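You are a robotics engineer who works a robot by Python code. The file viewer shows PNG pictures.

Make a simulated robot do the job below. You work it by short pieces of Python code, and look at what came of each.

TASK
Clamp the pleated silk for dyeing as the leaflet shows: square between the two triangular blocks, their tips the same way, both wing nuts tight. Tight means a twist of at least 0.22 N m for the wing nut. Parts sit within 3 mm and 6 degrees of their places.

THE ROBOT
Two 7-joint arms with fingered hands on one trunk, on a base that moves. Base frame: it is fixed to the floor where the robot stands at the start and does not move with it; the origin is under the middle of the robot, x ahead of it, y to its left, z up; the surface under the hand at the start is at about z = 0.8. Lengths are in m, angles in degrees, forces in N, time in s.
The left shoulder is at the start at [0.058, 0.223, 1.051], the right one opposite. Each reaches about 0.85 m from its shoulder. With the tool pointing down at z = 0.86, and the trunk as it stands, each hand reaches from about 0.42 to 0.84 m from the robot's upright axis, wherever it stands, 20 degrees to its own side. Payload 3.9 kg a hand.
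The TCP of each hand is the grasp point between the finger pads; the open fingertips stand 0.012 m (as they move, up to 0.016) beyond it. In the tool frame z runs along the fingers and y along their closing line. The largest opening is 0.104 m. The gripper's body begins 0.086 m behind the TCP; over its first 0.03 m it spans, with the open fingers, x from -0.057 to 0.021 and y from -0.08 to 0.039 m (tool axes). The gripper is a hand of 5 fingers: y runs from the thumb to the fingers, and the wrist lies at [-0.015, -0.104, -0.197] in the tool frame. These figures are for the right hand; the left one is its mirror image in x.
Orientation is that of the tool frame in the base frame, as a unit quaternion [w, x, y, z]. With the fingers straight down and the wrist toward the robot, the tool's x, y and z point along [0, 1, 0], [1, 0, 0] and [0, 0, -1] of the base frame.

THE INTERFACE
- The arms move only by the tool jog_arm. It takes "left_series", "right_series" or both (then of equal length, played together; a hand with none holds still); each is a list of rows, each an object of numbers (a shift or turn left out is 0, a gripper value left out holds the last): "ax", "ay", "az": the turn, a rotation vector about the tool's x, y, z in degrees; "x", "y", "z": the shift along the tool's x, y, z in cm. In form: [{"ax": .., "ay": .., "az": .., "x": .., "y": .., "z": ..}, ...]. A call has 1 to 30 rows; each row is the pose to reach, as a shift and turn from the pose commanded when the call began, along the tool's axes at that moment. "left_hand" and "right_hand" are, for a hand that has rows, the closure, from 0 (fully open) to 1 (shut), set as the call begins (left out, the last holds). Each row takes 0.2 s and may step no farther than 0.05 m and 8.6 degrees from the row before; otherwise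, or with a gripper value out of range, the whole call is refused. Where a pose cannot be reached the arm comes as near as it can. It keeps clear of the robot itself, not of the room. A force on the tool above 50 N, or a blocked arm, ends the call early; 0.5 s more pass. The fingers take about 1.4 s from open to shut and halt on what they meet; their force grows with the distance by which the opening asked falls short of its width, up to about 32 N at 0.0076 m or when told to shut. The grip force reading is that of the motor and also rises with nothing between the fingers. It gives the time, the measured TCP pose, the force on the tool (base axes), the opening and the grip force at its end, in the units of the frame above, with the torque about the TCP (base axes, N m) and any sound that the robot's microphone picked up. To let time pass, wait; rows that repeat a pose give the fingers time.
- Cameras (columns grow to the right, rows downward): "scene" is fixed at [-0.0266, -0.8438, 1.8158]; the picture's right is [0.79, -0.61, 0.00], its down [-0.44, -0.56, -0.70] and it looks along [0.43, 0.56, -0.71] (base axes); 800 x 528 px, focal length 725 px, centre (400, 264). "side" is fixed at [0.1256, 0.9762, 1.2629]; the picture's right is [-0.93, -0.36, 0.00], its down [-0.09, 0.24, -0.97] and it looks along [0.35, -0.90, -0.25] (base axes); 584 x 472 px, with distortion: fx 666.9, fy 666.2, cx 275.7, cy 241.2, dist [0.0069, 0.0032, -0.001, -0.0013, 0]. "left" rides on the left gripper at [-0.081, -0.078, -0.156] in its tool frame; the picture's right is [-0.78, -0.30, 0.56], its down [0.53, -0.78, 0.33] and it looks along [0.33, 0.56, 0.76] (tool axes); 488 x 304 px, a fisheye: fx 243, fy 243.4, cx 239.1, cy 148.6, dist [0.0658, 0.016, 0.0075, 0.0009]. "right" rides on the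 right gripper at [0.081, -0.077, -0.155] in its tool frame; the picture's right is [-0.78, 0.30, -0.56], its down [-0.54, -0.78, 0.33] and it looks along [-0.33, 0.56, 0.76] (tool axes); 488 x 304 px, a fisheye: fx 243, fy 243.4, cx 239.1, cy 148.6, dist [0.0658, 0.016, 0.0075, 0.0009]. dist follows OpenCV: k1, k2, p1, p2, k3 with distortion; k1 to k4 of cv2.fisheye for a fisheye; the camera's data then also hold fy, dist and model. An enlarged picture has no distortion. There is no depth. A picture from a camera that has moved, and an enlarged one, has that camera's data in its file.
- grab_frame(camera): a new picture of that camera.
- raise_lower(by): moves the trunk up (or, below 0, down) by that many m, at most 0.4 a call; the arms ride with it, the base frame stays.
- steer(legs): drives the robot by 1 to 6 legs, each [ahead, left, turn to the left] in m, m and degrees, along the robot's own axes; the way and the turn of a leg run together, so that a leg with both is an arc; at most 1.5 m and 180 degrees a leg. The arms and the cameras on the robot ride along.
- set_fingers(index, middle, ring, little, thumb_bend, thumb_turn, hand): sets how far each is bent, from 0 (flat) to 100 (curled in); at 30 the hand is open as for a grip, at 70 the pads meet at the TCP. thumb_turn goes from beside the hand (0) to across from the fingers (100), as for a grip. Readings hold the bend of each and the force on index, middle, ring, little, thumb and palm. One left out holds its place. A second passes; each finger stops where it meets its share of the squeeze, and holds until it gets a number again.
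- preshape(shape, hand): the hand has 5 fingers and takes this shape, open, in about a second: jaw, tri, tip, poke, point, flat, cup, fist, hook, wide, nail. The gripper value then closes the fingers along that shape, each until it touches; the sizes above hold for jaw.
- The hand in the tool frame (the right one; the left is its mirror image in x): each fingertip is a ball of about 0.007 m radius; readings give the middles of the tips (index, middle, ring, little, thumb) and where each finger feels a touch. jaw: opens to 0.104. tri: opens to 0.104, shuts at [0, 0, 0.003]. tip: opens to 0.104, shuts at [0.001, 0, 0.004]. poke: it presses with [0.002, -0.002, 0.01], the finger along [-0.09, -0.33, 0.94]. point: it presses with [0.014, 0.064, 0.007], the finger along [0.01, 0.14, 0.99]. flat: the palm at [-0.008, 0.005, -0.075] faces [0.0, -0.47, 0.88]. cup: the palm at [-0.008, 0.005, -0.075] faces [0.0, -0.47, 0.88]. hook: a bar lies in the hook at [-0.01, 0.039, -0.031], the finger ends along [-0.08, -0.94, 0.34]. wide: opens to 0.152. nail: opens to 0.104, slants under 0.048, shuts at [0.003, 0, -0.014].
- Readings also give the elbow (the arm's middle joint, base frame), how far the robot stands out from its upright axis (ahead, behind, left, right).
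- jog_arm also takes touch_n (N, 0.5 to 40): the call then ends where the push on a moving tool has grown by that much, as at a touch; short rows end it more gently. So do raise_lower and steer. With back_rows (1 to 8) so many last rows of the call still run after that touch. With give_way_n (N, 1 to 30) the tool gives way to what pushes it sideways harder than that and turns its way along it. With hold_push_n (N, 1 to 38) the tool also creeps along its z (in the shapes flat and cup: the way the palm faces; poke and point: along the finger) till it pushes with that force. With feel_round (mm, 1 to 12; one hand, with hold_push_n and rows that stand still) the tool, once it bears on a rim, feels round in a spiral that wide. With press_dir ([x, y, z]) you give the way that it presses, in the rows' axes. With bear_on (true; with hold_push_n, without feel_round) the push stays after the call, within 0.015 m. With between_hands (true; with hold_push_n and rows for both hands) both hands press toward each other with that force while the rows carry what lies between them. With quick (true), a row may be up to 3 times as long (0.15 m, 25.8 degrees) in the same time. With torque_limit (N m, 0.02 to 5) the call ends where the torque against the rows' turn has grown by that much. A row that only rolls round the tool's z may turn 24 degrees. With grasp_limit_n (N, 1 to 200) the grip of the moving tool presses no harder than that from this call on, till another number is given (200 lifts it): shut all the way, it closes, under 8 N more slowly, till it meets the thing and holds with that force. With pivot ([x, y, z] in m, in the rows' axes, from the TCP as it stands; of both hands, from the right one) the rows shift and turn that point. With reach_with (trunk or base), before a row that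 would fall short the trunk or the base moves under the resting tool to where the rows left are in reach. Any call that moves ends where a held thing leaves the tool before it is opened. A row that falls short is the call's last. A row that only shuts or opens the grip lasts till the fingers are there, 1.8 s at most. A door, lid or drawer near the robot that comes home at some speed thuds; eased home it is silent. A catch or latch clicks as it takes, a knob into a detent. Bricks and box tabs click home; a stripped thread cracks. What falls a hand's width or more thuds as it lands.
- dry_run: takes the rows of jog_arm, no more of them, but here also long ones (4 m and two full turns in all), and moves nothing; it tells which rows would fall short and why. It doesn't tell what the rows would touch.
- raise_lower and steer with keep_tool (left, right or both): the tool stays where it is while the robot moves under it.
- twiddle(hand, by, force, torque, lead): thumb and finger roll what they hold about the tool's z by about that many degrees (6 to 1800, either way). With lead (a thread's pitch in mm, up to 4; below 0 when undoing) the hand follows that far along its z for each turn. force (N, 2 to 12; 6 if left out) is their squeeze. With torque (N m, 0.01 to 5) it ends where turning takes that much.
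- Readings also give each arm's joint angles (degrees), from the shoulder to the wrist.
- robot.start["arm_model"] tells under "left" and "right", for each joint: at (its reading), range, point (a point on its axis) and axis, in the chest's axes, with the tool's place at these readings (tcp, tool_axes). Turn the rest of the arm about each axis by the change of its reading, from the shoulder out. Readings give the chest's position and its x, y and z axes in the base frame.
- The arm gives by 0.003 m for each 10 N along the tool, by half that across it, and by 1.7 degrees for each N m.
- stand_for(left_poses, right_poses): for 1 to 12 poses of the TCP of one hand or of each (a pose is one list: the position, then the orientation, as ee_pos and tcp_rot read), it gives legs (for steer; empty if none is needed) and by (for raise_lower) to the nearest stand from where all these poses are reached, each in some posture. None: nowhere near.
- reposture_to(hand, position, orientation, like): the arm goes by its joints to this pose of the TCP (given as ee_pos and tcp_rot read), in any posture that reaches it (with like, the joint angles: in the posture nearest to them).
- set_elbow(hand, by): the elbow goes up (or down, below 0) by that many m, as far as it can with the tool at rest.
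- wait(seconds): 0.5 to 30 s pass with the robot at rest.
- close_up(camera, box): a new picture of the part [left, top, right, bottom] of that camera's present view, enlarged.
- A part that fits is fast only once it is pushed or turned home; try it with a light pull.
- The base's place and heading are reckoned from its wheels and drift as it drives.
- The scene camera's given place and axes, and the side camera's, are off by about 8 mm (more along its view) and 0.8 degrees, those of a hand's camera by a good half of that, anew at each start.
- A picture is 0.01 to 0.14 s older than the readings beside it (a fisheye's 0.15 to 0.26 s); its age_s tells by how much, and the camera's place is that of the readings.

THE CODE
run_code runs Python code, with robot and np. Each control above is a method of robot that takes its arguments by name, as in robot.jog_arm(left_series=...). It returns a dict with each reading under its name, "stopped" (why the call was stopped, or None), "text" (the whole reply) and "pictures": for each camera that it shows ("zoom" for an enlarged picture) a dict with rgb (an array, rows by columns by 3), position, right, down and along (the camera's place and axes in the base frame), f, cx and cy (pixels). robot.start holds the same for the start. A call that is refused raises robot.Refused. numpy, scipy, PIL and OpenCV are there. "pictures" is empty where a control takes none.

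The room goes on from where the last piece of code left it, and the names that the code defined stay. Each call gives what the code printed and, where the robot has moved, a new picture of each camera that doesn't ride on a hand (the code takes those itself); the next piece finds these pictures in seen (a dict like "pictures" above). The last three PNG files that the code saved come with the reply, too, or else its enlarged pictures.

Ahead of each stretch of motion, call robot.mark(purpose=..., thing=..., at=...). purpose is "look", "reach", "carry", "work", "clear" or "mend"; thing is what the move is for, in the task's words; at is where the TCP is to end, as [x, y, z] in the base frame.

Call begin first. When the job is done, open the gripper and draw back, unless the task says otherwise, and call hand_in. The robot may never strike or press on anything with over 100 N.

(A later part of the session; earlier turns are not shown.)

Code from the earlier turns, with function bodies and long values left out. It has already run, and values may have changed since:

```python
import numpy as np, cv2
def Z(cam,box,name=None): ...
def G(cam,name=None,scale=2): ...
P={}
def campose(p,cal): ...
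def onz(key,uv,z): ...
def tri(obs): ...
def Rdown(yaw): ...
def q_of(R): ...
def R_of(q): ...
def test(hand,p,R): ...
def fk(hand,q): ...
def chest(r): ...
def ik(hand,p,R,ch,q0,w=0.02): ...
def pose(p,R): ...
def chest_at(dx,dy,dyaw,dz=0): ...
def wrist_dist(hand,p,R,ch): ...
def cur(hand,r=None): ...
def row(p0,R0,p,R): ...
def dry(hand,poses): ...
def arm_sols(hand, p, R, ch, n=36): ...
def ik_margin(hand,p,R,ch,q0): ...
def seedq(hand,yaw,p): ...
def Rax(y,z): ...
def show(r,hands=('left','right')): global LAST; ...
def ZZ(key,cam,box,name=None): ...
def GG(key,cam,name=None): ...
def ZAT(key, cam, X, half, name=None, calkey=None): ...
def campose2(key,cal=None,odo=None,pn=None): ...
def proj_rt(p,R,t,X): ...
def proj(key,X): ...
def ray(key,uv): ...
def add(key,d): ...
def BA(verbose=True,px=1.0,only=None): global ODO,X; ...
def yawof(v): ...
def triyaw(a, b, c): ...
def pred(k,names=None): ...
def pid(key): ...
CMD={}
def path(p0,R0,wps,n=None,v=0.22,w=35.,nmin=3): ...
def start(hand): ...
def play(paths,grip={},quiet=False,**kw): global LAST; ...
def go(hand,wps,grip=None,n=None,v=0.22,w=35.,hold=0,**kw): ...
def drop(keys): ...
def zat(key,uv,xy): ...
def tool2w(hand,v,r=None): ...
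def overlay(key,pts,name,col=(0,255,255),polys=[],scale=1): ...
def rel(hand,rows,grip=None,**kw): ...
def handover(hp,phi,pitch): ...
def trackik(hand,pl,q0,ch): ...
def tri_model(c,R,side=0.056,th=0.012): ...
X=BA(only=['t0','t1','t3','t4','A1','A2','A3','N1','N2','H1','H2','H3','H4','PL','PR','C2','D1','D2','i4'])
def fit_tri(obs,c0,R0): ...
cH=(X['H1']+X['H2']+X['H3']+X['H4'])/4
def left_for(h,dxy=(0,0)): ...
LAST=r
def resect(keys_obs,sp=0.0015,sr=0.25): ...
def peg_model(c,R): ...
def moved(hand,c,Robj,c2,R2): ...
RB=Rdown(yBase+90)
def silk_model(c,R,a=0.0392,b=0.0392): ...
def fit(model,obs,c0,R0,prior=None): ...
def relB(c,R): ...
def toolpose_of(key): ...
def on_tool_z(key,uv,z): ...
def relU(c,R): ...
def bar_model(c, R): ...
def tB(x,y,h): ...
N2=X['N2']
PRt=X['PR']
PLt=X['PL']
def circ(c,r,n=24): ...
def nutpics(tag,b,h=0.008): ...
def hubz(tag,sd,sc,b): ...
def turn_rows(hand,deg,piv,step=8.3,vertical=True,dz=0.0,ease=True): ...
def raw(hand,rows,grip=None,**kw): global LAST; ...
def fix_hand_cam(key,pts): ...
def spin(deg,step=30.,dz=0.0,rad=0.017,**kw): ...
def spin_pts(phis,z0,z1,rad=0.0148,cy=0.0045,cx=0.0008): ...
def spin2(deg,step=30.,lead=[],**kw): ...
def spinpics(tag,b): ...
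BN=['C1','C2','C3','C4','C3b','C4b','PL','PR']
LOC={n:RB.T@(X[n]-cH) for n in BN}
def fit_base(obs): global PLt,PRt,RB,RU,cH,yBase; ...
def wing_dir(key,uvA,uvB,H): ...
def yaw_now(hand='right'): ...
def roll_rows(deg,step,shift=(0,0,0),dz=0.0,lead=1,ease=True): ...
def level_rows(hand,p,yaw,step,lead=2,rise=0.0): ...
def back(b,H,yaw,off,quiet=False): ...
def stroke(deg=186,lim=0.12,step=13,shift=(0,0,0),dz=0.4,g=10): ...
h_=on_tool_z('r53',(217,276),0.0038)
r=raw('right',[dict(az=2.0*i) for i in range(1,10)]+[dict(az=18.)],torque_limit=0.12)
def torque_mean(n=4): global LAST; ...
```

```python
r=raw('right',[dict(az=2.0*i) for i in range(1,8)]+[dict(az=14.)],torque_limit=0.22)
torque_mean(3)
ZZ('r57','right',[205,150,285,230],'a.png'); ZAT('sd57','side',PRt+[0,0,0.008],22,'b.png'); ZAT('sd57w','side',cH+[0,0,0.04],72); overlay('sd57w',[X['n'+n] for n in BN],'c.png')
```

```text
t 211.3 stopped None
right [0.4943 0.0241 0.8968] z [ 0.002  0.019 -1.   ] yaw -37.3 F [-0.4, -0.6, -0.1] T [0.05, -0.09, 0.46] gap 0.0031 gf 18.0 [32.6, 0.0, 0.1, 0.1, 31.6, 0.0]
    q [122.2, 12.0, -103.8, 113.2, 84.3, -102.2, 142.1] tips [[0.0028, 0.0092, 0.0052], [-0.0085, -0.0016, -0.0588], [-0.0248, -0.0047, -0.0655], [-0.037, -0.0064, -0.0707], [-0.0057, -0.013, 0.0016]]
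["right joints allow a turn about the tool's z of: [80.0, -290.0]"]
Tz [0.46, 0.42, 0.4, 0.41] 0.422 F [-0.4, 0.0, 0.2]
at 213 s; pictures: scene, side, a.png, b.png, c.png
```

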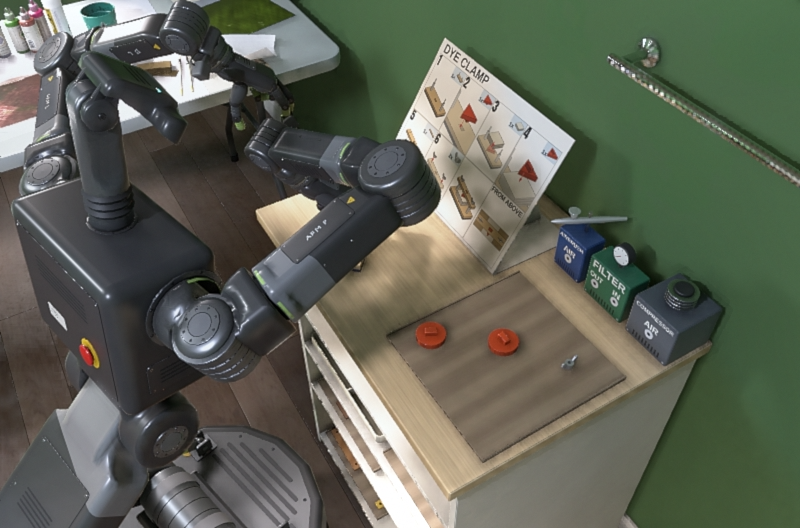

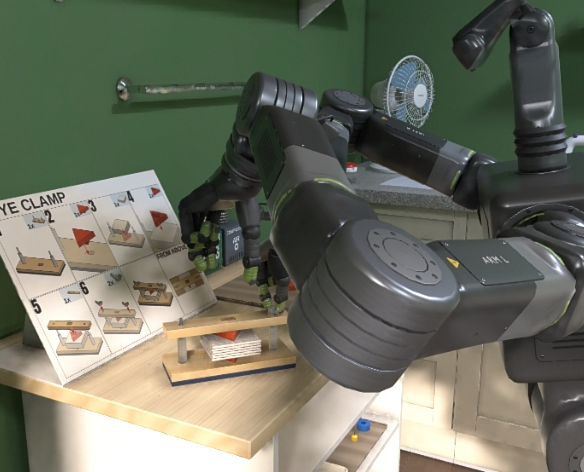

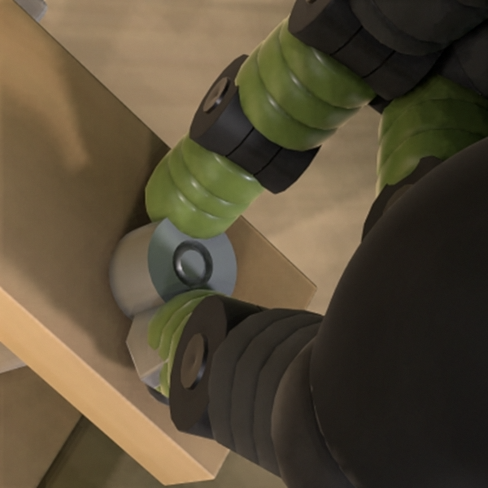

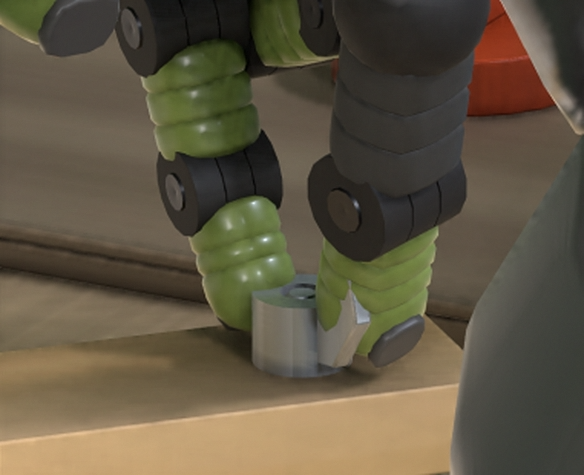

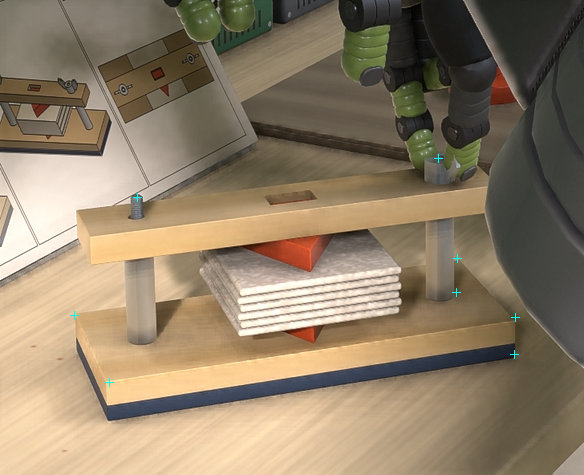

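```python
robot.mark(purpose='clear',thing='wing nut',at=[0.4945,0.023,0.935])
r=raw('right',[dict(az=-7.),dict(az=-13.),dict(az=-17.,z=-0.1),dict(az=-20.,z=-0.6),dict(az=-22.,z=-1.8),dict(az=-24.,z=-3.0),dict(az=-26.,z=-3.8)],grip=0.70)
RN=Rdown(87.5); pN=np.r_[N2[:2],0.85]+[0.001,0.001,0]
robot.mark(purpose='reach',thing='wing nut',at=[float(pN[0]),float(pN[1]),0.818])
r=go('right',[(np.array([0.535,-0.12,0.94]),Rdown(20)),(np.array([0.625,-0.38,0.90]),Rdown(75)),(pN,RN)],n=24,hold=1,grip=0.73)
ZZ('r58','right',[185,160,285,260],'a.png'); pred('r58',['N2']); ZAT('sd58','side',N2,22,'b.png'); ZAT('sc58','scene',cH+[0,0,0.045],52,'c.png'); pred('sc58',['n'+n for n in BN])
```

```text
t 214.6 stopped None
right [0.4953 0.0235 0.935 ] z [ 0.001  0.008 -1.   ] yaw -12.2 F [0.2, -0.4, -0.5] T [-0.02, 0.03, 0.02] gap 0.0322 gf 0.0 [0.0, 0.0, 0.0, 0.0, 0.0, 0.0]
    q [126.5, 20.3, -100.4, 120.6, 78.6, -93.7, 118.2] tips [[0.0001, 0.0237, 0.0041], [-0.0095, -0.0037, -0.048], [-0.0247, -0.0069, -0.0562], [-0.0363, -0.0086, -0.0617], [-0.0005, -0.0224, 0.0028]]
["right joints allow a turn about the tool's z of: [110.0, -260.0]"]
right rows 25 err mm [ 1.2 -1.1 -6. ] deg [ 0.6  0.2 -0.1]
t 220.5 stopped None
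right [ 0.6503 -0.4324  0.844 ] z [-0.004  0.01  -1.   ] yaw 87.4 F [0.3, -0.2, 0.2] T [0.0, -0.03, 0.0] gap 0.0281 gf 0.1 [0.1, 0.1, 0.0, 0.0, 0.0, 0.0]
    q [101.2, 57.7, -98.9, 36.8, 133.3, -93.8, -100.6] tips [[-0.0001, 0.0213, 0.0042], [-0.0075, -0.0045, -0.0473], [-0.025, -0.0067, -0.0548], [-0.037, -0.0079, -0.0625], [0.0, -0.0217, 0.003]]
["right joints allow a turn about the tool's z of: [250.0, -10.0]"]
r58 {'N2': [168.0, 163.0]}
sc58 {'nC1': [556.0, 204.0], 'nC2': [371.0, 182.0], 'nC3': [248.0, 515.0], 'nPL': [441.0, 95.0], 'nPR': [351.0, 344.0]}
at 221 s; pictures: scene, side, a.png, b.png, c.png
```

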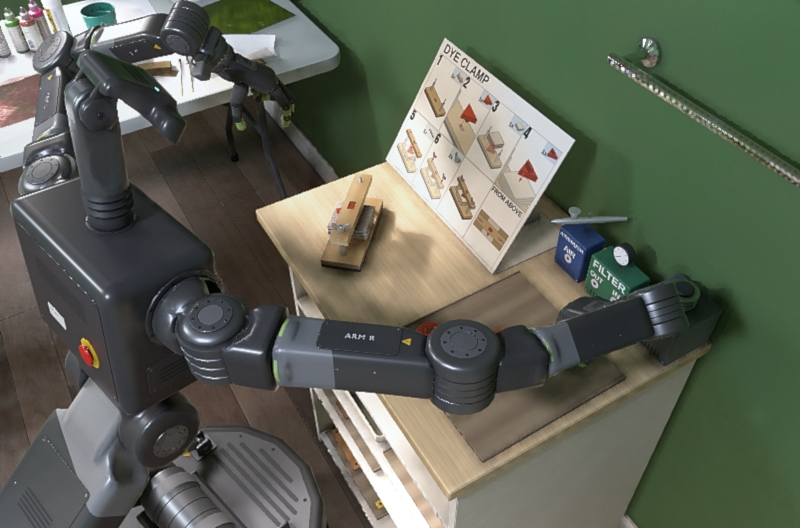

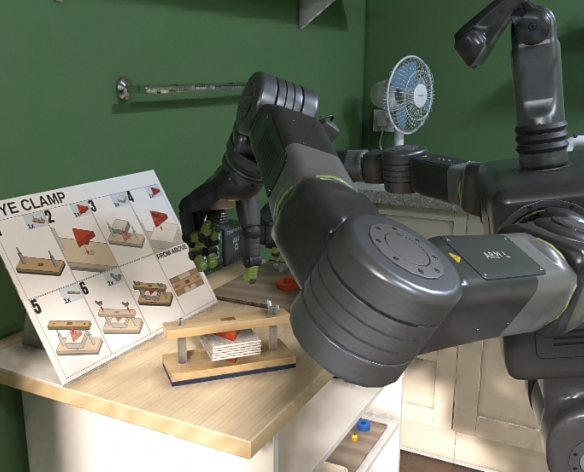

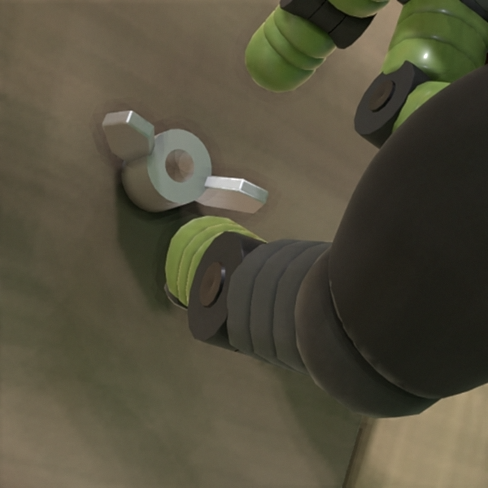

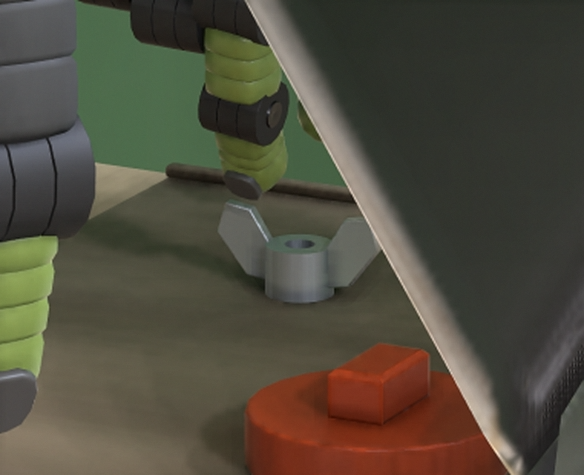

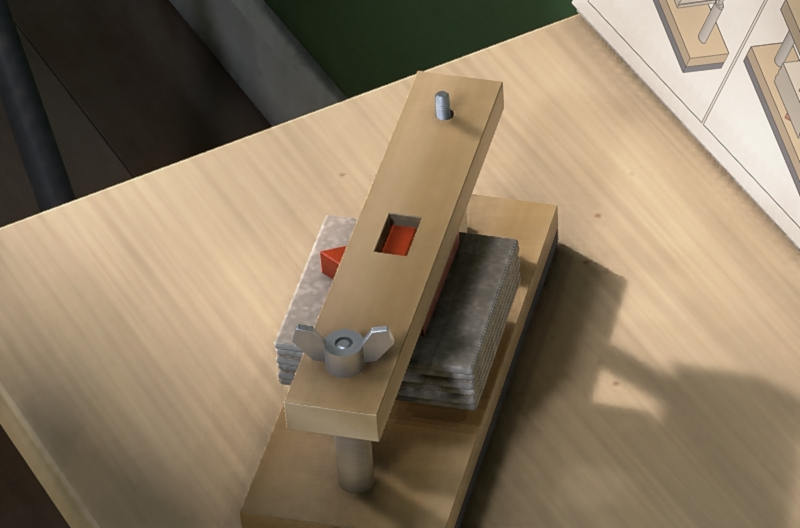

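```python
print(cur('right'), cur('left'))
```

```text
(array([ 0.6503, -0.4324,  0.844 ]), array([[-0.9989,  0.046 , -0.0038],
       [ 0.046 ,  0.9989,  0.0101],
       [ 0.0042,  0.0099, -0.9999]])) (array([0.4716, 0.2385, 1.0221]), array([[ 0.4187,  0.9081, -0.0037],
       [ 0.9081, -0.4186,  0.0095],
       [ 0.0071, -0.0073, -0.9999]]))
at 221 s; pictures: none, as the robot has not moved
```

```python
print(on_tool_z('r58',(179,164),0.0274))
ZZ('r59','right',[170,90,300,220],'a.png'); ZAT('sd59','side',np.r_[N2[:2],0.83],30,'b.png'); ZAT('sc59','scene',np.r_[N2[:2],0.83],35,'c.png')
print(N2)
Nt=np.r_[N2[:2],0.8166]
for k in ['r59','sd59','sc59']: print(k,proj(k,Nt),P[k]['rgb'].shape)
print(LAST['text'])
```

```text
[ 0.7513  1.5224 27.4   ]
[ 0.6481 -0.4323  0.8166]
r59 [[183.6987 390.0272]] (488, 488, 3)
sd59 [[297.9613 281.06  ]] (475, 584, 3)
sc59 [[396.     303.1713]] (528, 800, 3)
clock: 220.5
left_ee_pos: [0.4716, 0.2385, 1.0221]
left_tcp_rot: [-0.005, 0.842, 0.539, 0.001]
left_force: [0.5, 0.9, 0.8]
left_ft_torque: [0.0, 0.0, 0.02]
left_finger_gap: 0.0694
left_grasp_force: 0.0
left_shape: tri
left_bend: [44.0, 44.0, 95.0, 96.0, 43.0, 99.0]
left_finger forces: [0.0, 0.0, 0.1, 0.1, 0.0, 0.0]
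left_fingertips: [[-0.0096, 0.041, 0.0039], [0.0083, 0.0408, 0.0038], [0.0241, -0.0068, -0.0553], [0.0358, -0.0088, -0.0614], [0.0002, -0.0421, 0.0034]]
left_joint angles: [113.1, 59.6, -72.4, 120.9, -87.7, 80.2, -148.1]
left_elbow: [0.2229, 0.5246, 1.1071]
right_ee_pos: [0.6503, -0.4324, 0.844]
right_tcp_rot: [-0.002, 0.023, 1.0, 0.005]
right_force: [0.3, -0.2, 0.2]
right_ft_torque: [0.0, -0.03, 0.0]
right_finger_gap: 0.0281
right_grasp_force: 0.1
right_shape: tip
right_bend: [59.0, 93.0, 95.0, 96.0, 59.0, 100.0]
right_finger forces: [0.1, 0.1, 0.0, 0.0, 0.0, 0.0]
right_fingertips: [[-0.0001, 0.0213, 0.0042], [-0.0075, -0.0045, -0.0473], [-0.025, -0.0067, -0.0548], [-0.037, -0.0079, -0.0625], [0.0, -0.0217, 0.003]]
right_joint angles: [101.2, 57.7, -98.9, 36.8, 133.3, -93.8, -100.6]
right_elbow: [0.3679, -0.4505, 1.0577]
right joints allow a turn about the tool's z of: [250.0, -10.0]
trunk travel left (down, up): [-0.178, 0.213]
robot x, y, heading: [0.0603, 0.0059, 7.6]
stands out: [0.593, 0.422, 0.566, 0.679]
chest position: [0.0766, 0.0042, 1.0621]
chest axes: [[0.978, 0.132, -0.1615], [-0.1336, 0.991, 0.0009], [0.1601, 0.0207, 0.9869]]
at 221 s; pictures: a.png, b.png, c.png
```

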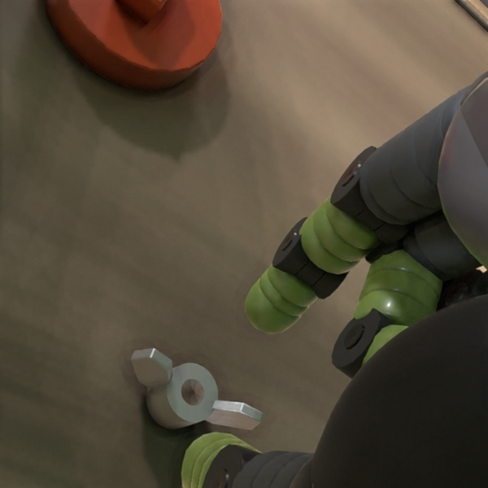

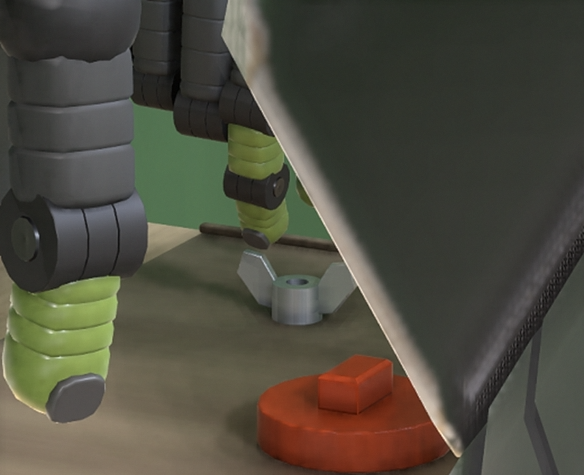

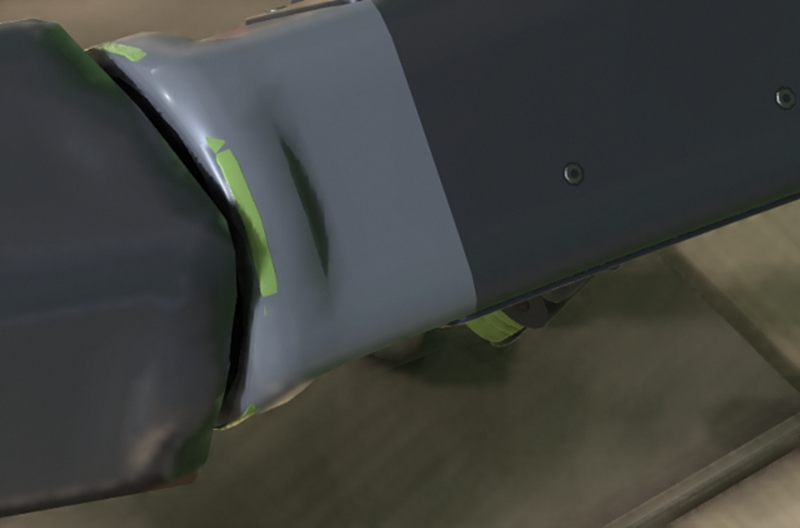

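```python
print(on_tool_z('r59',(193,392),0.0274))
h=tri({'r59':(193,392),'sd59':(298,283)}); print(h)
p,R=cur('right'); print('tool frame',R.T@(h-p)*1000)
print(onz('sd59',(298,283),0.8166), zat('sd59',(298,283),N2))
# fingertips in side picture
ft=np.array(LAST['right_fingertips'])
print([proj('sd59',p+R@f).round(0) for f in ft])
print([proj('r59',p+R@f).round(0) for f in ft])
print(dry('right',[(p+[0,0,-0.026],R)]))
```

```text
[ 0.3459  1.3233 27.4   ]
[ 0.6493 -0.4321  0.8166]
tool frame [ 0.9366  0.0009 27.3919]
[ 0.6474 -0.4304  0.8166] [ 0.6481 -0.4323  0.816 ]
[array([[262., 222.]]), array([[274.,  30.]]), array([[222.,  -2.]]), array([[187., -31.]]), array([[320., 184.]])]
[array([[267., 300.]]), array([[412., 363.]]), array([[505., 410.]]), array([[581., 439.]]), array([[212., 462.]])]
every row is in reach
right fingertips at the last pose, as now bent (base frame): [[0.649, -0.411, 0.817], [0.656, -0.437, 0.868], [0.673, -0.441, 0.876], [0.685, -0.442, 0.883], [0.648, -0.454, 0.818]]
at 221 s; pictures: scene, side
```

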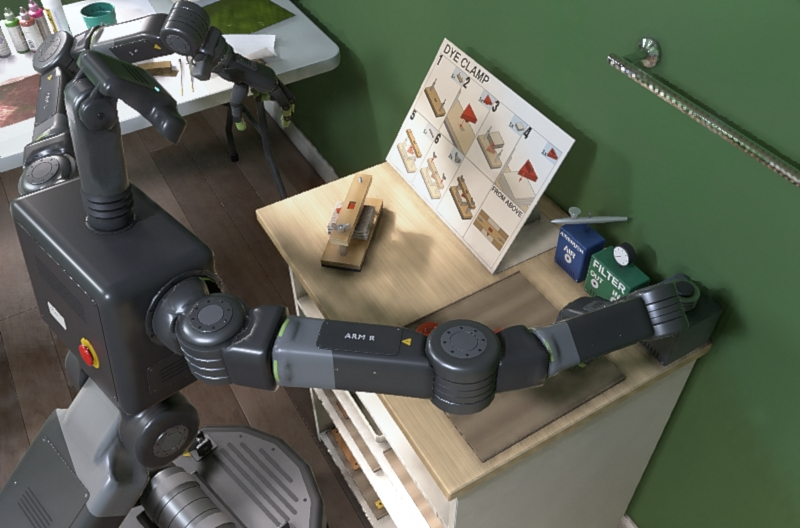

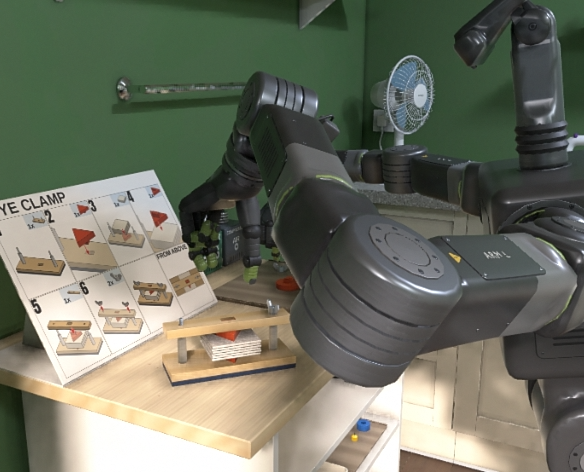

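```python
robot.mark(purpose='reach',thing='wing nut',at=[0.649,-0.432,0.819])
r=raw('right',[dict(x=0.05,y=0.02,z=0.4),dict(x=0.10,y=0.03,z=0.9),dict(x=0.12,y=0.03,z=1.4),dict(x=0.12,y=0.03,z=1.8),dict(x=0.12,y=0.03,z=2.0)],touch_n=3)
ZZ('r60','right',[190,130,290,230],'a.png'); ZAT('sd60','side',np.r_[N2[:2],0.82],22,'b.png')
print(cur('right'))
```

```text
t 221.9 stopped None
right [ 0.6489 -0.4324  0.8268] z [-0.004  0.01  -1.   ] yaw 87.2 F [-0.1, 0.4, -0.2] T [-0.01, -0.02, 0.02] gap 0.0281 gf 0.0 [0.1, 0.1, 0.0, 0.1, 0.0, 0.1]
    q [98.6, 58.0, -98.2, 37.2, 133.6, -92.2, -101.7] tips [[-0.0001, 0.0213, 0.0042], [-0.0075, -0.0045, -0.0473], [-0.025, -0.0067, -0.0548], [-0.037, -0.0079, -0.0625], [0.0, -0.0217, 0.003]]
["right joints allow a turn about the tool's z of: [250.0, -10.0]"]
(array([ 0.6489, -0.4324,  0.8268]), array([[-0.9988,  0.048 , -0.0038],
       [ 0.048 ,  0.9988,  0.0101],
       [ 0.0042,  0.0099, -0.9999]]))
at 222 s; pictures: scene, side, a.png, b.png
```

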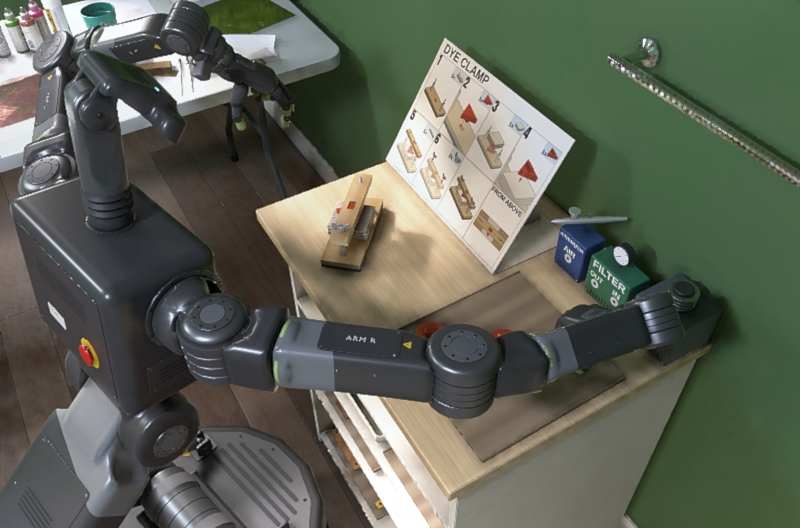

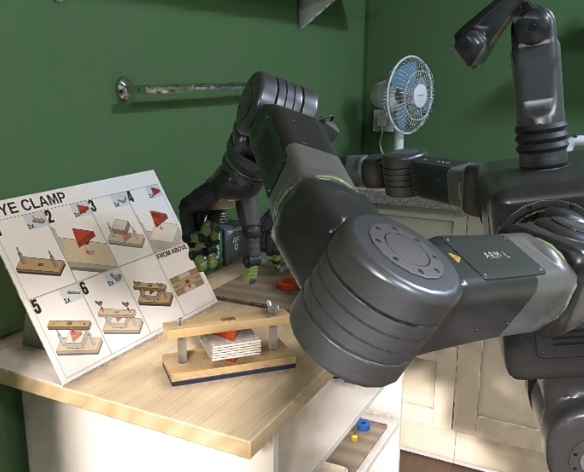

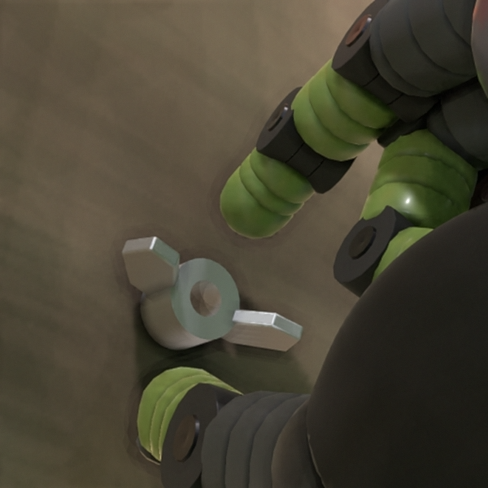

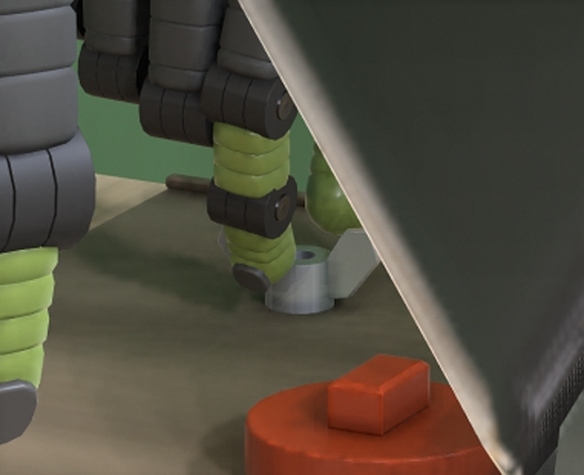

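```python
print(on_tool_z('r60',(205,298),0.0102))
h=tri({'r60':(205,298),'sd60':(303,255)}); p,R=cur('right'); print(h,R.T@(h-p)*1000)
ft=np.array(LAST['right_fingertips'])
print([proj('sd60',p+R@f).round(0) for f in ft[[0,4]]],[proj('r60',p+R@f).round(0) for f in ft[[0,4]]])
```

```text
[-0.71    1.8413 10.2   ]
[ 0.6477 -0.4315  0.8169] [1.1591 0.729  9.9123]
[array([[258., 251.]]), array([[336., 197.]])] [array([[258., 199.]]), array([[186., 412.]])]
at 222 s; pictures: none, as the robot has not moved
```

```python
r=raw('right',[dict(x=0.04,y=0.05,z=0.3),dict(x=0.06,y=0.08,z=0.6),dict(x=0.06,y=0.08,z=0.8),dict(x=0.06,y=0.08,z=0.8)],touch_n=2.5)
ZZ('r61','right',[205,150,285,230],'a.png'); ZAT('sd61','side',np.r_[N2[:2],0.82],22,'b.png')
print(cur('right')[0])
```

```text
t 223.3 stopped None
right [ 0.6464 -0.4321  0.8193] z [-0.004  0.008 -1.   ] yaw 87.2 F [0.7, 0.5, 1.3] T [-0.03, -0.01, 0.03] gap 0.0282 gf 0.1 [0.0, 0.0, 0.0, 0.1, 1.5, 0.0]
    q [97.5, 58.3, -97.9, 37.8, 133.6, -91.2, -102.0] tips [[-0.0001, 0.0213, 0.0042], [-0.0075, -0.0045, -0.0473], [-0.025, -0.0067, -0.0548], [-0.037, -0.0079, -0.0625], [0.0, -0.0217, 0.003]]
["right joints allow a turn about the tool's z of: [250.0, -10.0]"]
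[ 0.6464 -0.4321  0.8193]
at 223 s; pictures: scene, side, a.png, b.png
```

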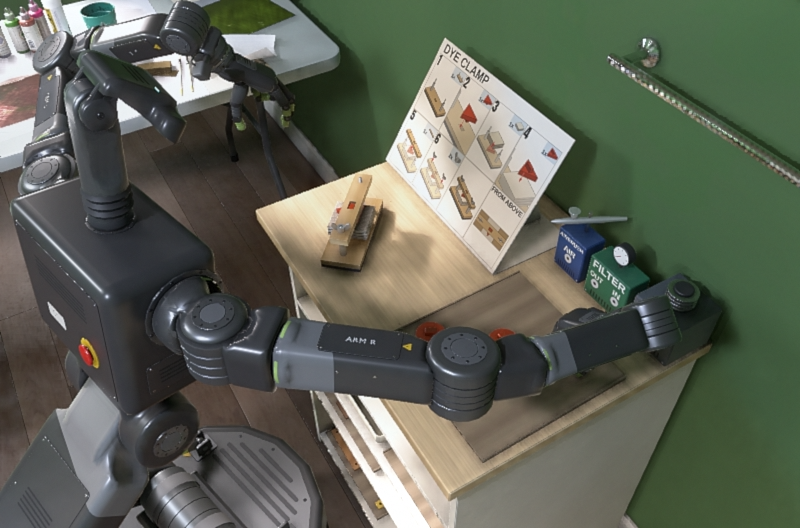

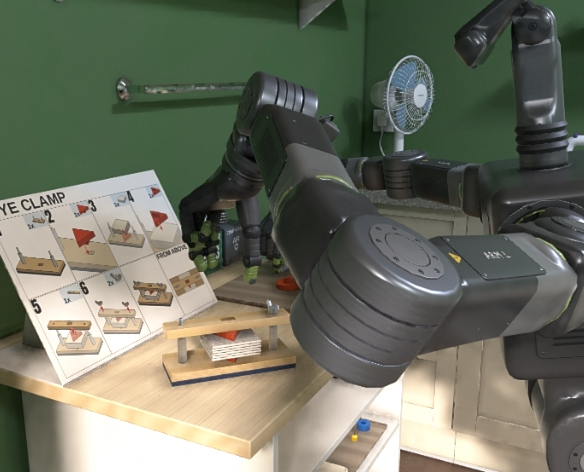

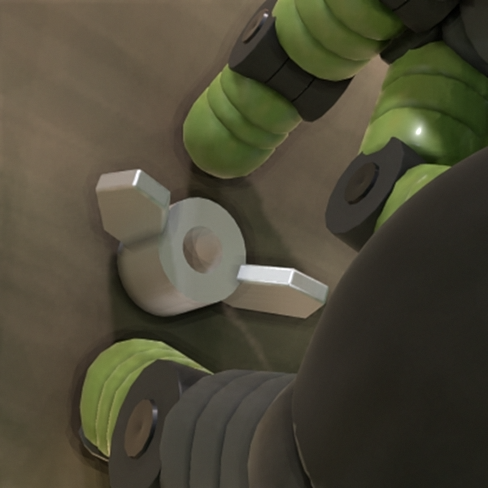

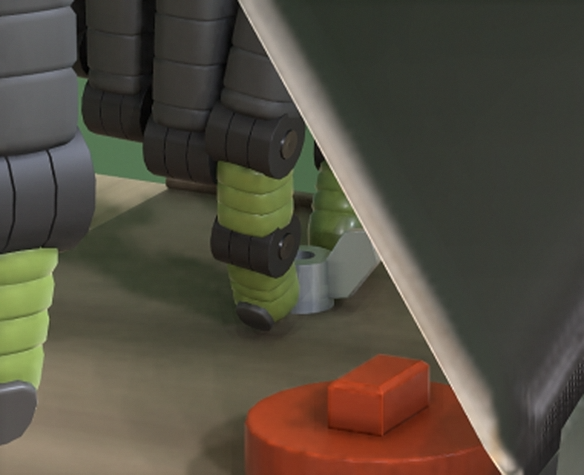

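```python
r=raw('right',[dict(z=-0.03)]*6,grip=1.0,grasp_limit_n=7.5)
ZZ('r62','right',[205,150,285,230],'a.png'); ZAT('sd62','side',np.r_[N2[:2],0.82],22,'b.png')
print(cur('right')[0])
```

```text
t 225.3 stopped None
right [ 0.6463 -0.4319  0.8191] z [-0.004  0.01  -1.   ] yaw 87.4 F [-0.5, 0.5, 0.2] T [0.02, -0.02, 0.0] gap 0.0118 gf 3.4 [4.3, 0.1, 0.0, 0.0, 3.4, 0.0]
    q [97.5, 58.2, -97.9, 37.8, 133.7, -91.3, -102.0] tips [[0.0005, 0.0115, 0.0044], [-0.0076, -0.0045, -0.0544], [-0.0253, -0.0063, -0.0621], [-0.0364, -0.0069, -0.0667], [-0.0001, -0.0139, 0.0033]]
["right joints allow a turn about the tool's z of: [250.0, -10.0]"]
[ 0.6463 -0.4319  0.8191]
at 225 s; pictures: scene, side, a.png, b.png
```

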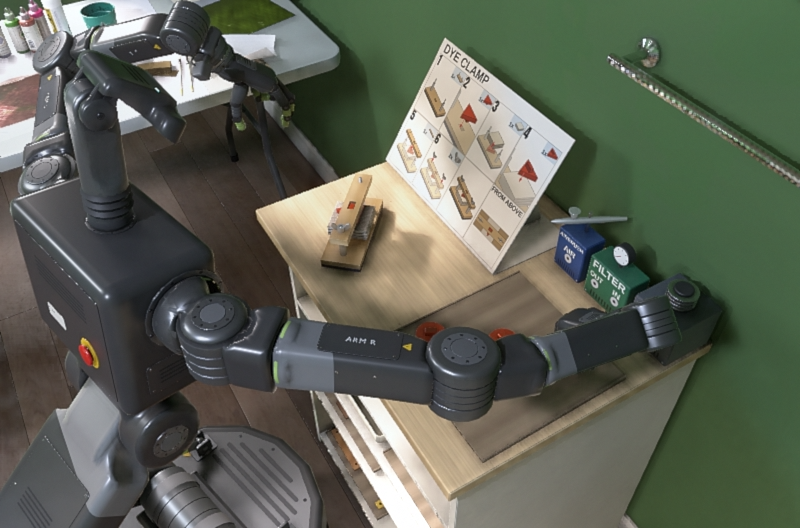

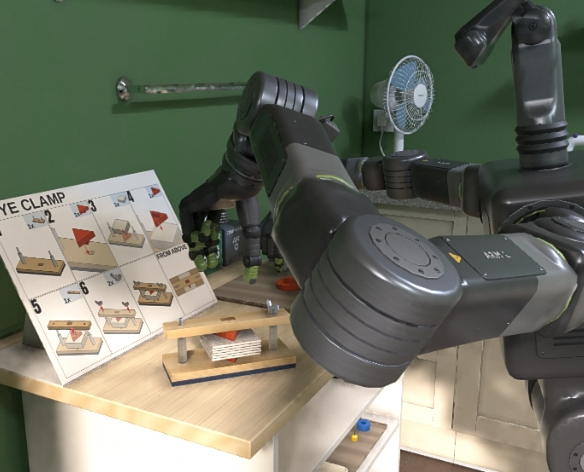

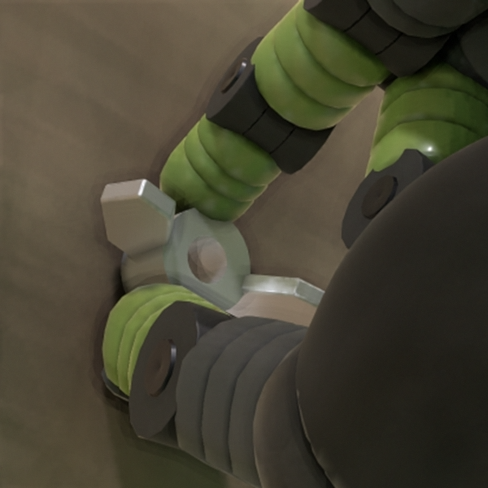

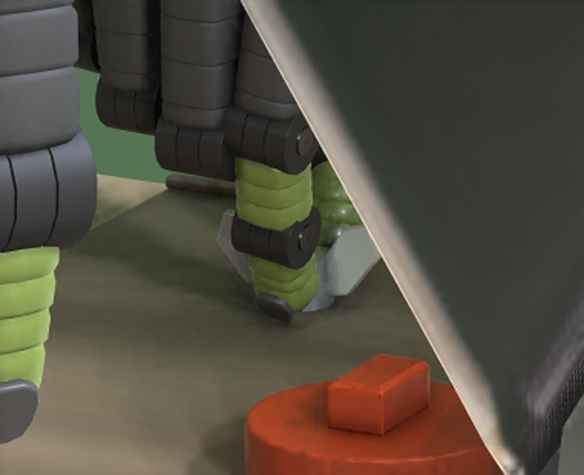

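```python
print(on_tool_z('r62',(207,259),0.0023))
ZZ('sd62b','side',[150,290,310,400],'a.png'); ZZ('sc62b','scene',[300,160,410,280],'b.png')
for k in ['sd62b','sc62b']:
    print(k,{n:proj(k,cH+RB@LOC[n])[0].round(0).tolist() for n in LOC})
print({n:(np.array(v)*1000).round(1).tolist() for n,v in LOC.items()})
```

```text
[-3.5268  0.6982  2.3   ]
sd62b {'C1': [43.0, 272.0], 'C2': [82.0, 347.0], 'C3': [532.0, 275.0], 'C4': [467.0, 209.0], 'C3b': [531.0, 316.0], 'C4b': [466.0, 247.0], 'PL': [113.0, 141.0], 'PR': [446.0, 98.0]}
sc62b {'C1': [522.0, 173.0], 'C2': [362.0, 154.0], 'C3': [255.0, 442.0], 'C4': [430.0, 465.0], 'C3b': [259.0, 471.0], 'C4b': [432.0, 494.0], 'PL': [422.0, 78.0], 'PR': [344.0, 294.0]}
{'C1': [-100.0, -40.3, 0.2], 'C2': [-100.1, 39.6, 0.2], 'C3': [100.6, 39.3, 0.2], 'C4': [100.6, -40.2, 0.2], 'C3b': [100.2, 39.6, 19.5], 'C4b': [100.0, -40.3, 19.2], 'PL': [-75.1, -0.1, -72.2], 'PR': [75.1, 0.1, -72.4]}
at 225 s; pictures: a.png, b.png
```

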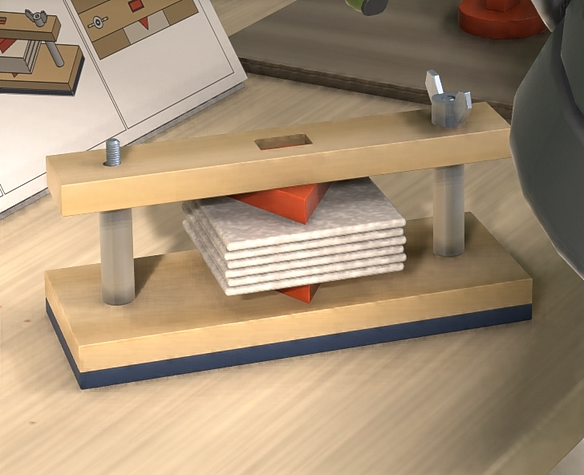

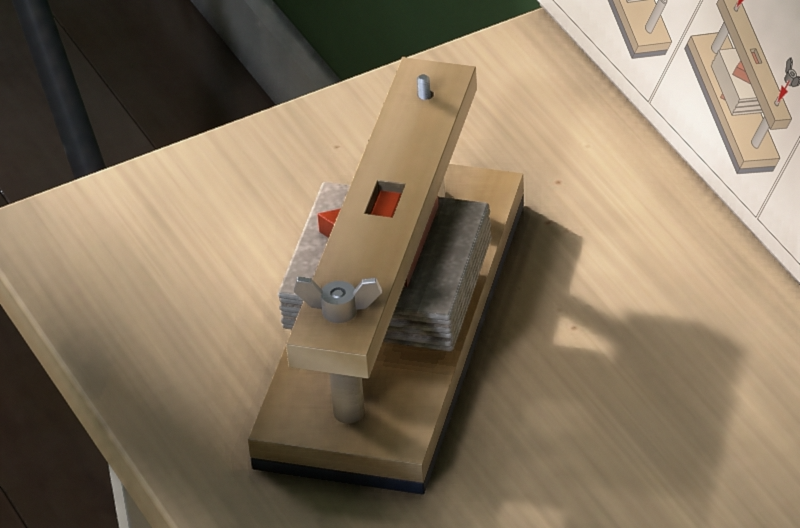

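```python
fit_base({'sd62b':{'C1':(45,271),'C2':(80,346),'C3':(532,277),'C3b':(532,318),'PL':(113,141),'PR':(444,98)},
          'sc62b':{'C1':(524,174),'C3':(249,440),'C4':(424,465),'C3b':(252,469),'C4b':(425,493),'PL':(423,78),'PR':(338,293)}})
print(tri({'sd62b':(113,141),'sc62b':(423,78)}))
pR,RR=cur('right'); pL,RL=cur('left')
def dry2(rp,lp):
    return robot.dry_run(right_series=[row(pR,RR,p,R) for p,R in rp],left_series=[row(pL,RL,p,R) for p,R in lp])['text']
for Lp in [(0.353,0.33,1.05),(0.36,0.36,1.08),(0.40,0.40,1.10)]:
    hov=np.r_[PLt[:2],0.91]; low=np.r_[PLt[:2],0.896]
    rp=[(pR+[0,0,0.04],RR),(np.array([0.56,-0.2,0.95]),Rdown(95)),(np.array([0.56,0.04,0.95]),Rdown(110)),(hov,Rdown(125)),(low,Rdown(130)),(low,Rdown(60)),(low,Rdown(0)),(low,Rdown(-30)),(low,Rdown(-45)),(low,Rdown(-60)),(low,Rdown(-70))]
    lp=[(pL,RL)]+[(np.array(Lp),RL)]*(len(rp)-1)
    print(Lp,dry2(rp,lp),'\n')
```

```text
res [-1.   0.2 -0.9  0.6  0.5  0.6 -0.4  0.5 -0.3  0.1  3.7  1.5 -0.4 -0.4  0.7 -0.3 -0.9 -0.3  1.   0.1  0.7  0.6  0.3  0.   0.7  0. ]
base [0.55   0.0727 0.8184] 40.47906056375518 moved [-1.5441  6.7201  0.    ] -3.404482595953823 PR [0.4928 0.024  0.8907] PL [0.6072 0.1213 0.8906]
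[0.607  0.1214 0.8907]
(0.353, 0.33, 1.05) every row is in reach
left fingertips at the last pose, as now bent (base frame): [[0.387, 0.306, 1.045], [0.394, 0.321, 1.045], [0.357, 0.356, 1.105], [0.36, 0.367, 1.112], [0.315, 0.349, 1.047]]
right fingertips at the last pose, as now bent (base frame): [[0.611, 0.113, 0.889], [0.597, 0.124, 0.947], [0.58, 0.12, 0.955], [0.569, 0.117, 0.96], [0.601, 0.136, 0.89]] 

(0.36, 0.36, 1.08) every row is in reach
left fingertips at the last pose, as now bent (base frame): [[0.393, 0.336, 1.075], [0.401, 0.351, 1.075], [0.364, 0.386, 1.135], [0.367, 0.397, 1.142], [0.322, 0.379, 1.077]]
right fingertips at the last pose, as now bent (base frame): [[0.611, 0.113, 0.889], [0.597, 0.124, 0.947], [0.58, 0.12, 0.955], [0.569, 0.117, 0.96], [0.601, 0.136, 0.89]] 

(0.4, 0.4, 1.1) every row is in reach
left fingertips at the last pose, as now bent (base frame): [[0.433, 0.376, 1.095], [0.441, 0.391, 1.095], [0.404, 0.426, 1.155], [0.407, 0.437, 1.162], [0.362, 0.419, 1.097]]
right fingertips at the last pose, as now bent (base frame): [[0.611, 0.113, 0.889], [0.597, 0.124, 0.947], [0.58, 0.12, 0.955], [0.569, 0.117, 0.96], [0.601, 0.136, 0.89]]
at 225 s; pictures: scene, side
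```

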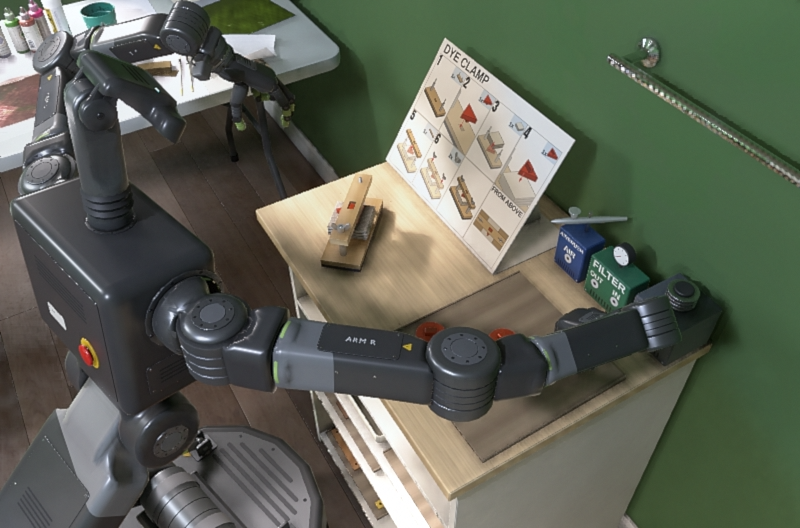

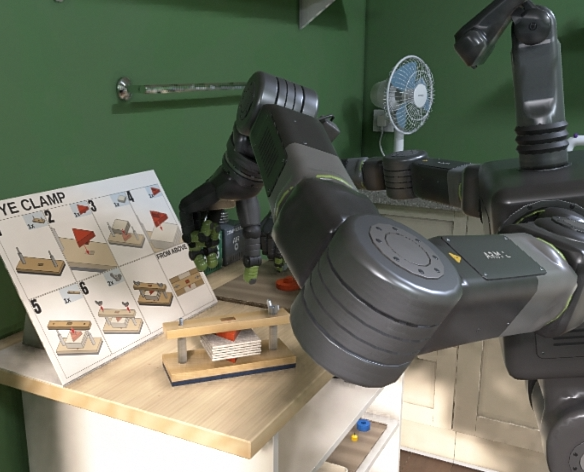

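```python
GG('scF','scene'); GG('sdF','side')
BL=onz('scF',(387,158),0.799); BR=onz('scF',(493,272),0.799)
TRc=tri({'scF':(576,141),'sdF':(154,170)}); print(BL,BR,TRc, tri({'scF':(493,272),'sdF':(218,301)}),tri({'scF':(387,158),'sdF':(63,384)}))
TLc=TRc+BL-BR; print(TLc,proj('scF',TLc))
nrm=np.cross(BR-BL,TRc-BR); nrm/=np.linalg.norm(nrm); 
if nrm[0]>0: nrm=-nrm
print(nrm)
hp=np.array([[x,y,z] for x in(-0.058,0.024) for y in(-0.08,0.04) for z in(-0.086,-0.12)]+[[-0.058,0.04,-0.05],[-0.058,-0.01,-0.05],[0,0.05,0],[0,-0.05,0],[0.081,-0.077,-0.155],[-0.015,-0.104,-0.197]])
for yaw in range(135,-71,-20):
    W=np.r_[PLt[:2],0.896]+hp@Rdown(yaw).T; d=(W-BL)@nrm; print(yaw,d.min().round(3),d[-2:].round(3))
for pt,yaw in [((0.646,-0.432,0.86),87),((0.60,-0.3,0.92),92),((0.57,-0.17,0.95),100),((0.57,0.0,0.95),112)]:
    W=np.array(pt)+hp@Rdown(yaw).T; d=(W-BL)@nrm; print(pt,d.min().round(3))
```

```text
[0.7603 0.2372 0.799 ] [ 0.7038 -0.1824  0.799 ] [ 0.8443 -0.2117  1.0643] [ 0.6958 -0.1886  0.8072] [0.7533 0.2287 0.806 ]
[0.9008 0.2079 1.0643] [[445.824   38.2621]]
[-0.8721  0.1174  0.475 ]
135 0.12 [0.229 0.179]
115 0.126 [0.263 0.199]
95 0.138 [0.294 0.227]
75 0.135 [0.319 0.258]
55 0.128 [0.334 0.29 ]
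35 0.129 [0.338 0.318]
15 0.125 [0.33  0.339]
-5 0.122 [0.311 0.35 ]
-25 0.124 [0.283 0.351]
-45 0.131 [0.25 0.34]
-65 0.142 [0.216 0.32 ]
(0.646, -0.432, 0.86) 0.022
(0.6, -0.3, 0.92) 0.106
(0.57, -0.17, 0.95) 0.161
(0.57, 0.0, 0.95) 0.171
at 225 s; pictures: none, as the robot has not moved
```

```python
offN=np.array([-0.002,-0.0005,0.0])
R1=Rdown(125); hov=np.r_[PLt[:2],0.9105]-R1@offN
robot.mark(purpose='carry',thing='wing nut',at=hov.round(4).tolist())
pR,RR=cur('right'); pL,RL=cur('left')
lift=[(pR+[0,0,d],RR) for d in (0.004,0.012,0.022)]
pl=lift+path(pR+[0,0,0.022],RR,[(pR+[-0.012,0.01,0.07],Rdown(88)),(np.array([0.585,-0.22,0.965]),Rdown(100)),(np.array([0.59,0.06,0.965]),Rdown(119)),(hov+[0,0,0.025],R1),(hov,R1)],n=25)
pl=pl+[pl[-1]]*2
print(len(pl))
ll=[(pL,RL)]*6+path(pL,RL,[(np.array([0.36,0.36,1.08]),RL)],n=12)
CMD['right']=None
r=play({'right':pl,'left':ll},grip={'right':1.0},grasp_limit_n=9)
nutpics('63',PLt,0.012)
```

```text
30
right rows 30 err mm [-2.   1.1 -3.1] deg [-0.3  0.  -0.1]
left rows 30 err mm [ 0.4 -0.9  5.1] deg [0.6 0.3 0.2]
t 232.3 stopped None
right [0.6032 0.1217 0.9074] z [-0.001 -0.004 -1.   ] yaw 124.9 F [-0.1, -0.4, 0.3] T [-0.02, 0.02, 0.01] gap 0.0108 gf 4.1 [3.1, 0.1, 0.0, 0.0, 3.1, 0.1]
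    q [107.1, 6.1, -96.4, 49.9, 135.3, -80.9, -76.5] tips [[0.0004, 0.0119, 0.0041], [-0.008, -0.0027, -0.0549], [-0.0245, -0.0064, -0.0633], [-0.036, -0.0075, -0.0676], [-0.0001, -0.0139, 0.0033]]
left [0.3604 0.3591 1.0851] z [-0.008  0.021 -1.   ] yaw -24.7 F [-0.2, 0.3, 0.0] T [0.03, 0.02, 0.03] gap 0.0694 gf 0.2 [0.0, 0.0, 0.0, 0.1, 0.1, 0.0]
    q [119.6, 81.9, -60.4, 121.2, -68.3, 94.5, -165.3] tips [[-0.0096, 0.041, 0.0039], [0.0083, 0.0408, 0.0038], [0.0241, -0.0068, -0.0553], [0.0358, -0.0088, -0.0614], [0.0002, -0.0421, 0.0034]]
["left joints allow a turn about the tool's z of: [0.0, -90.0]", "right joints allow a turn about the tool's z of: [120.0, -20.0]"]
at 232 s; pictures: scene, side, a.png, b.png, c.png
```

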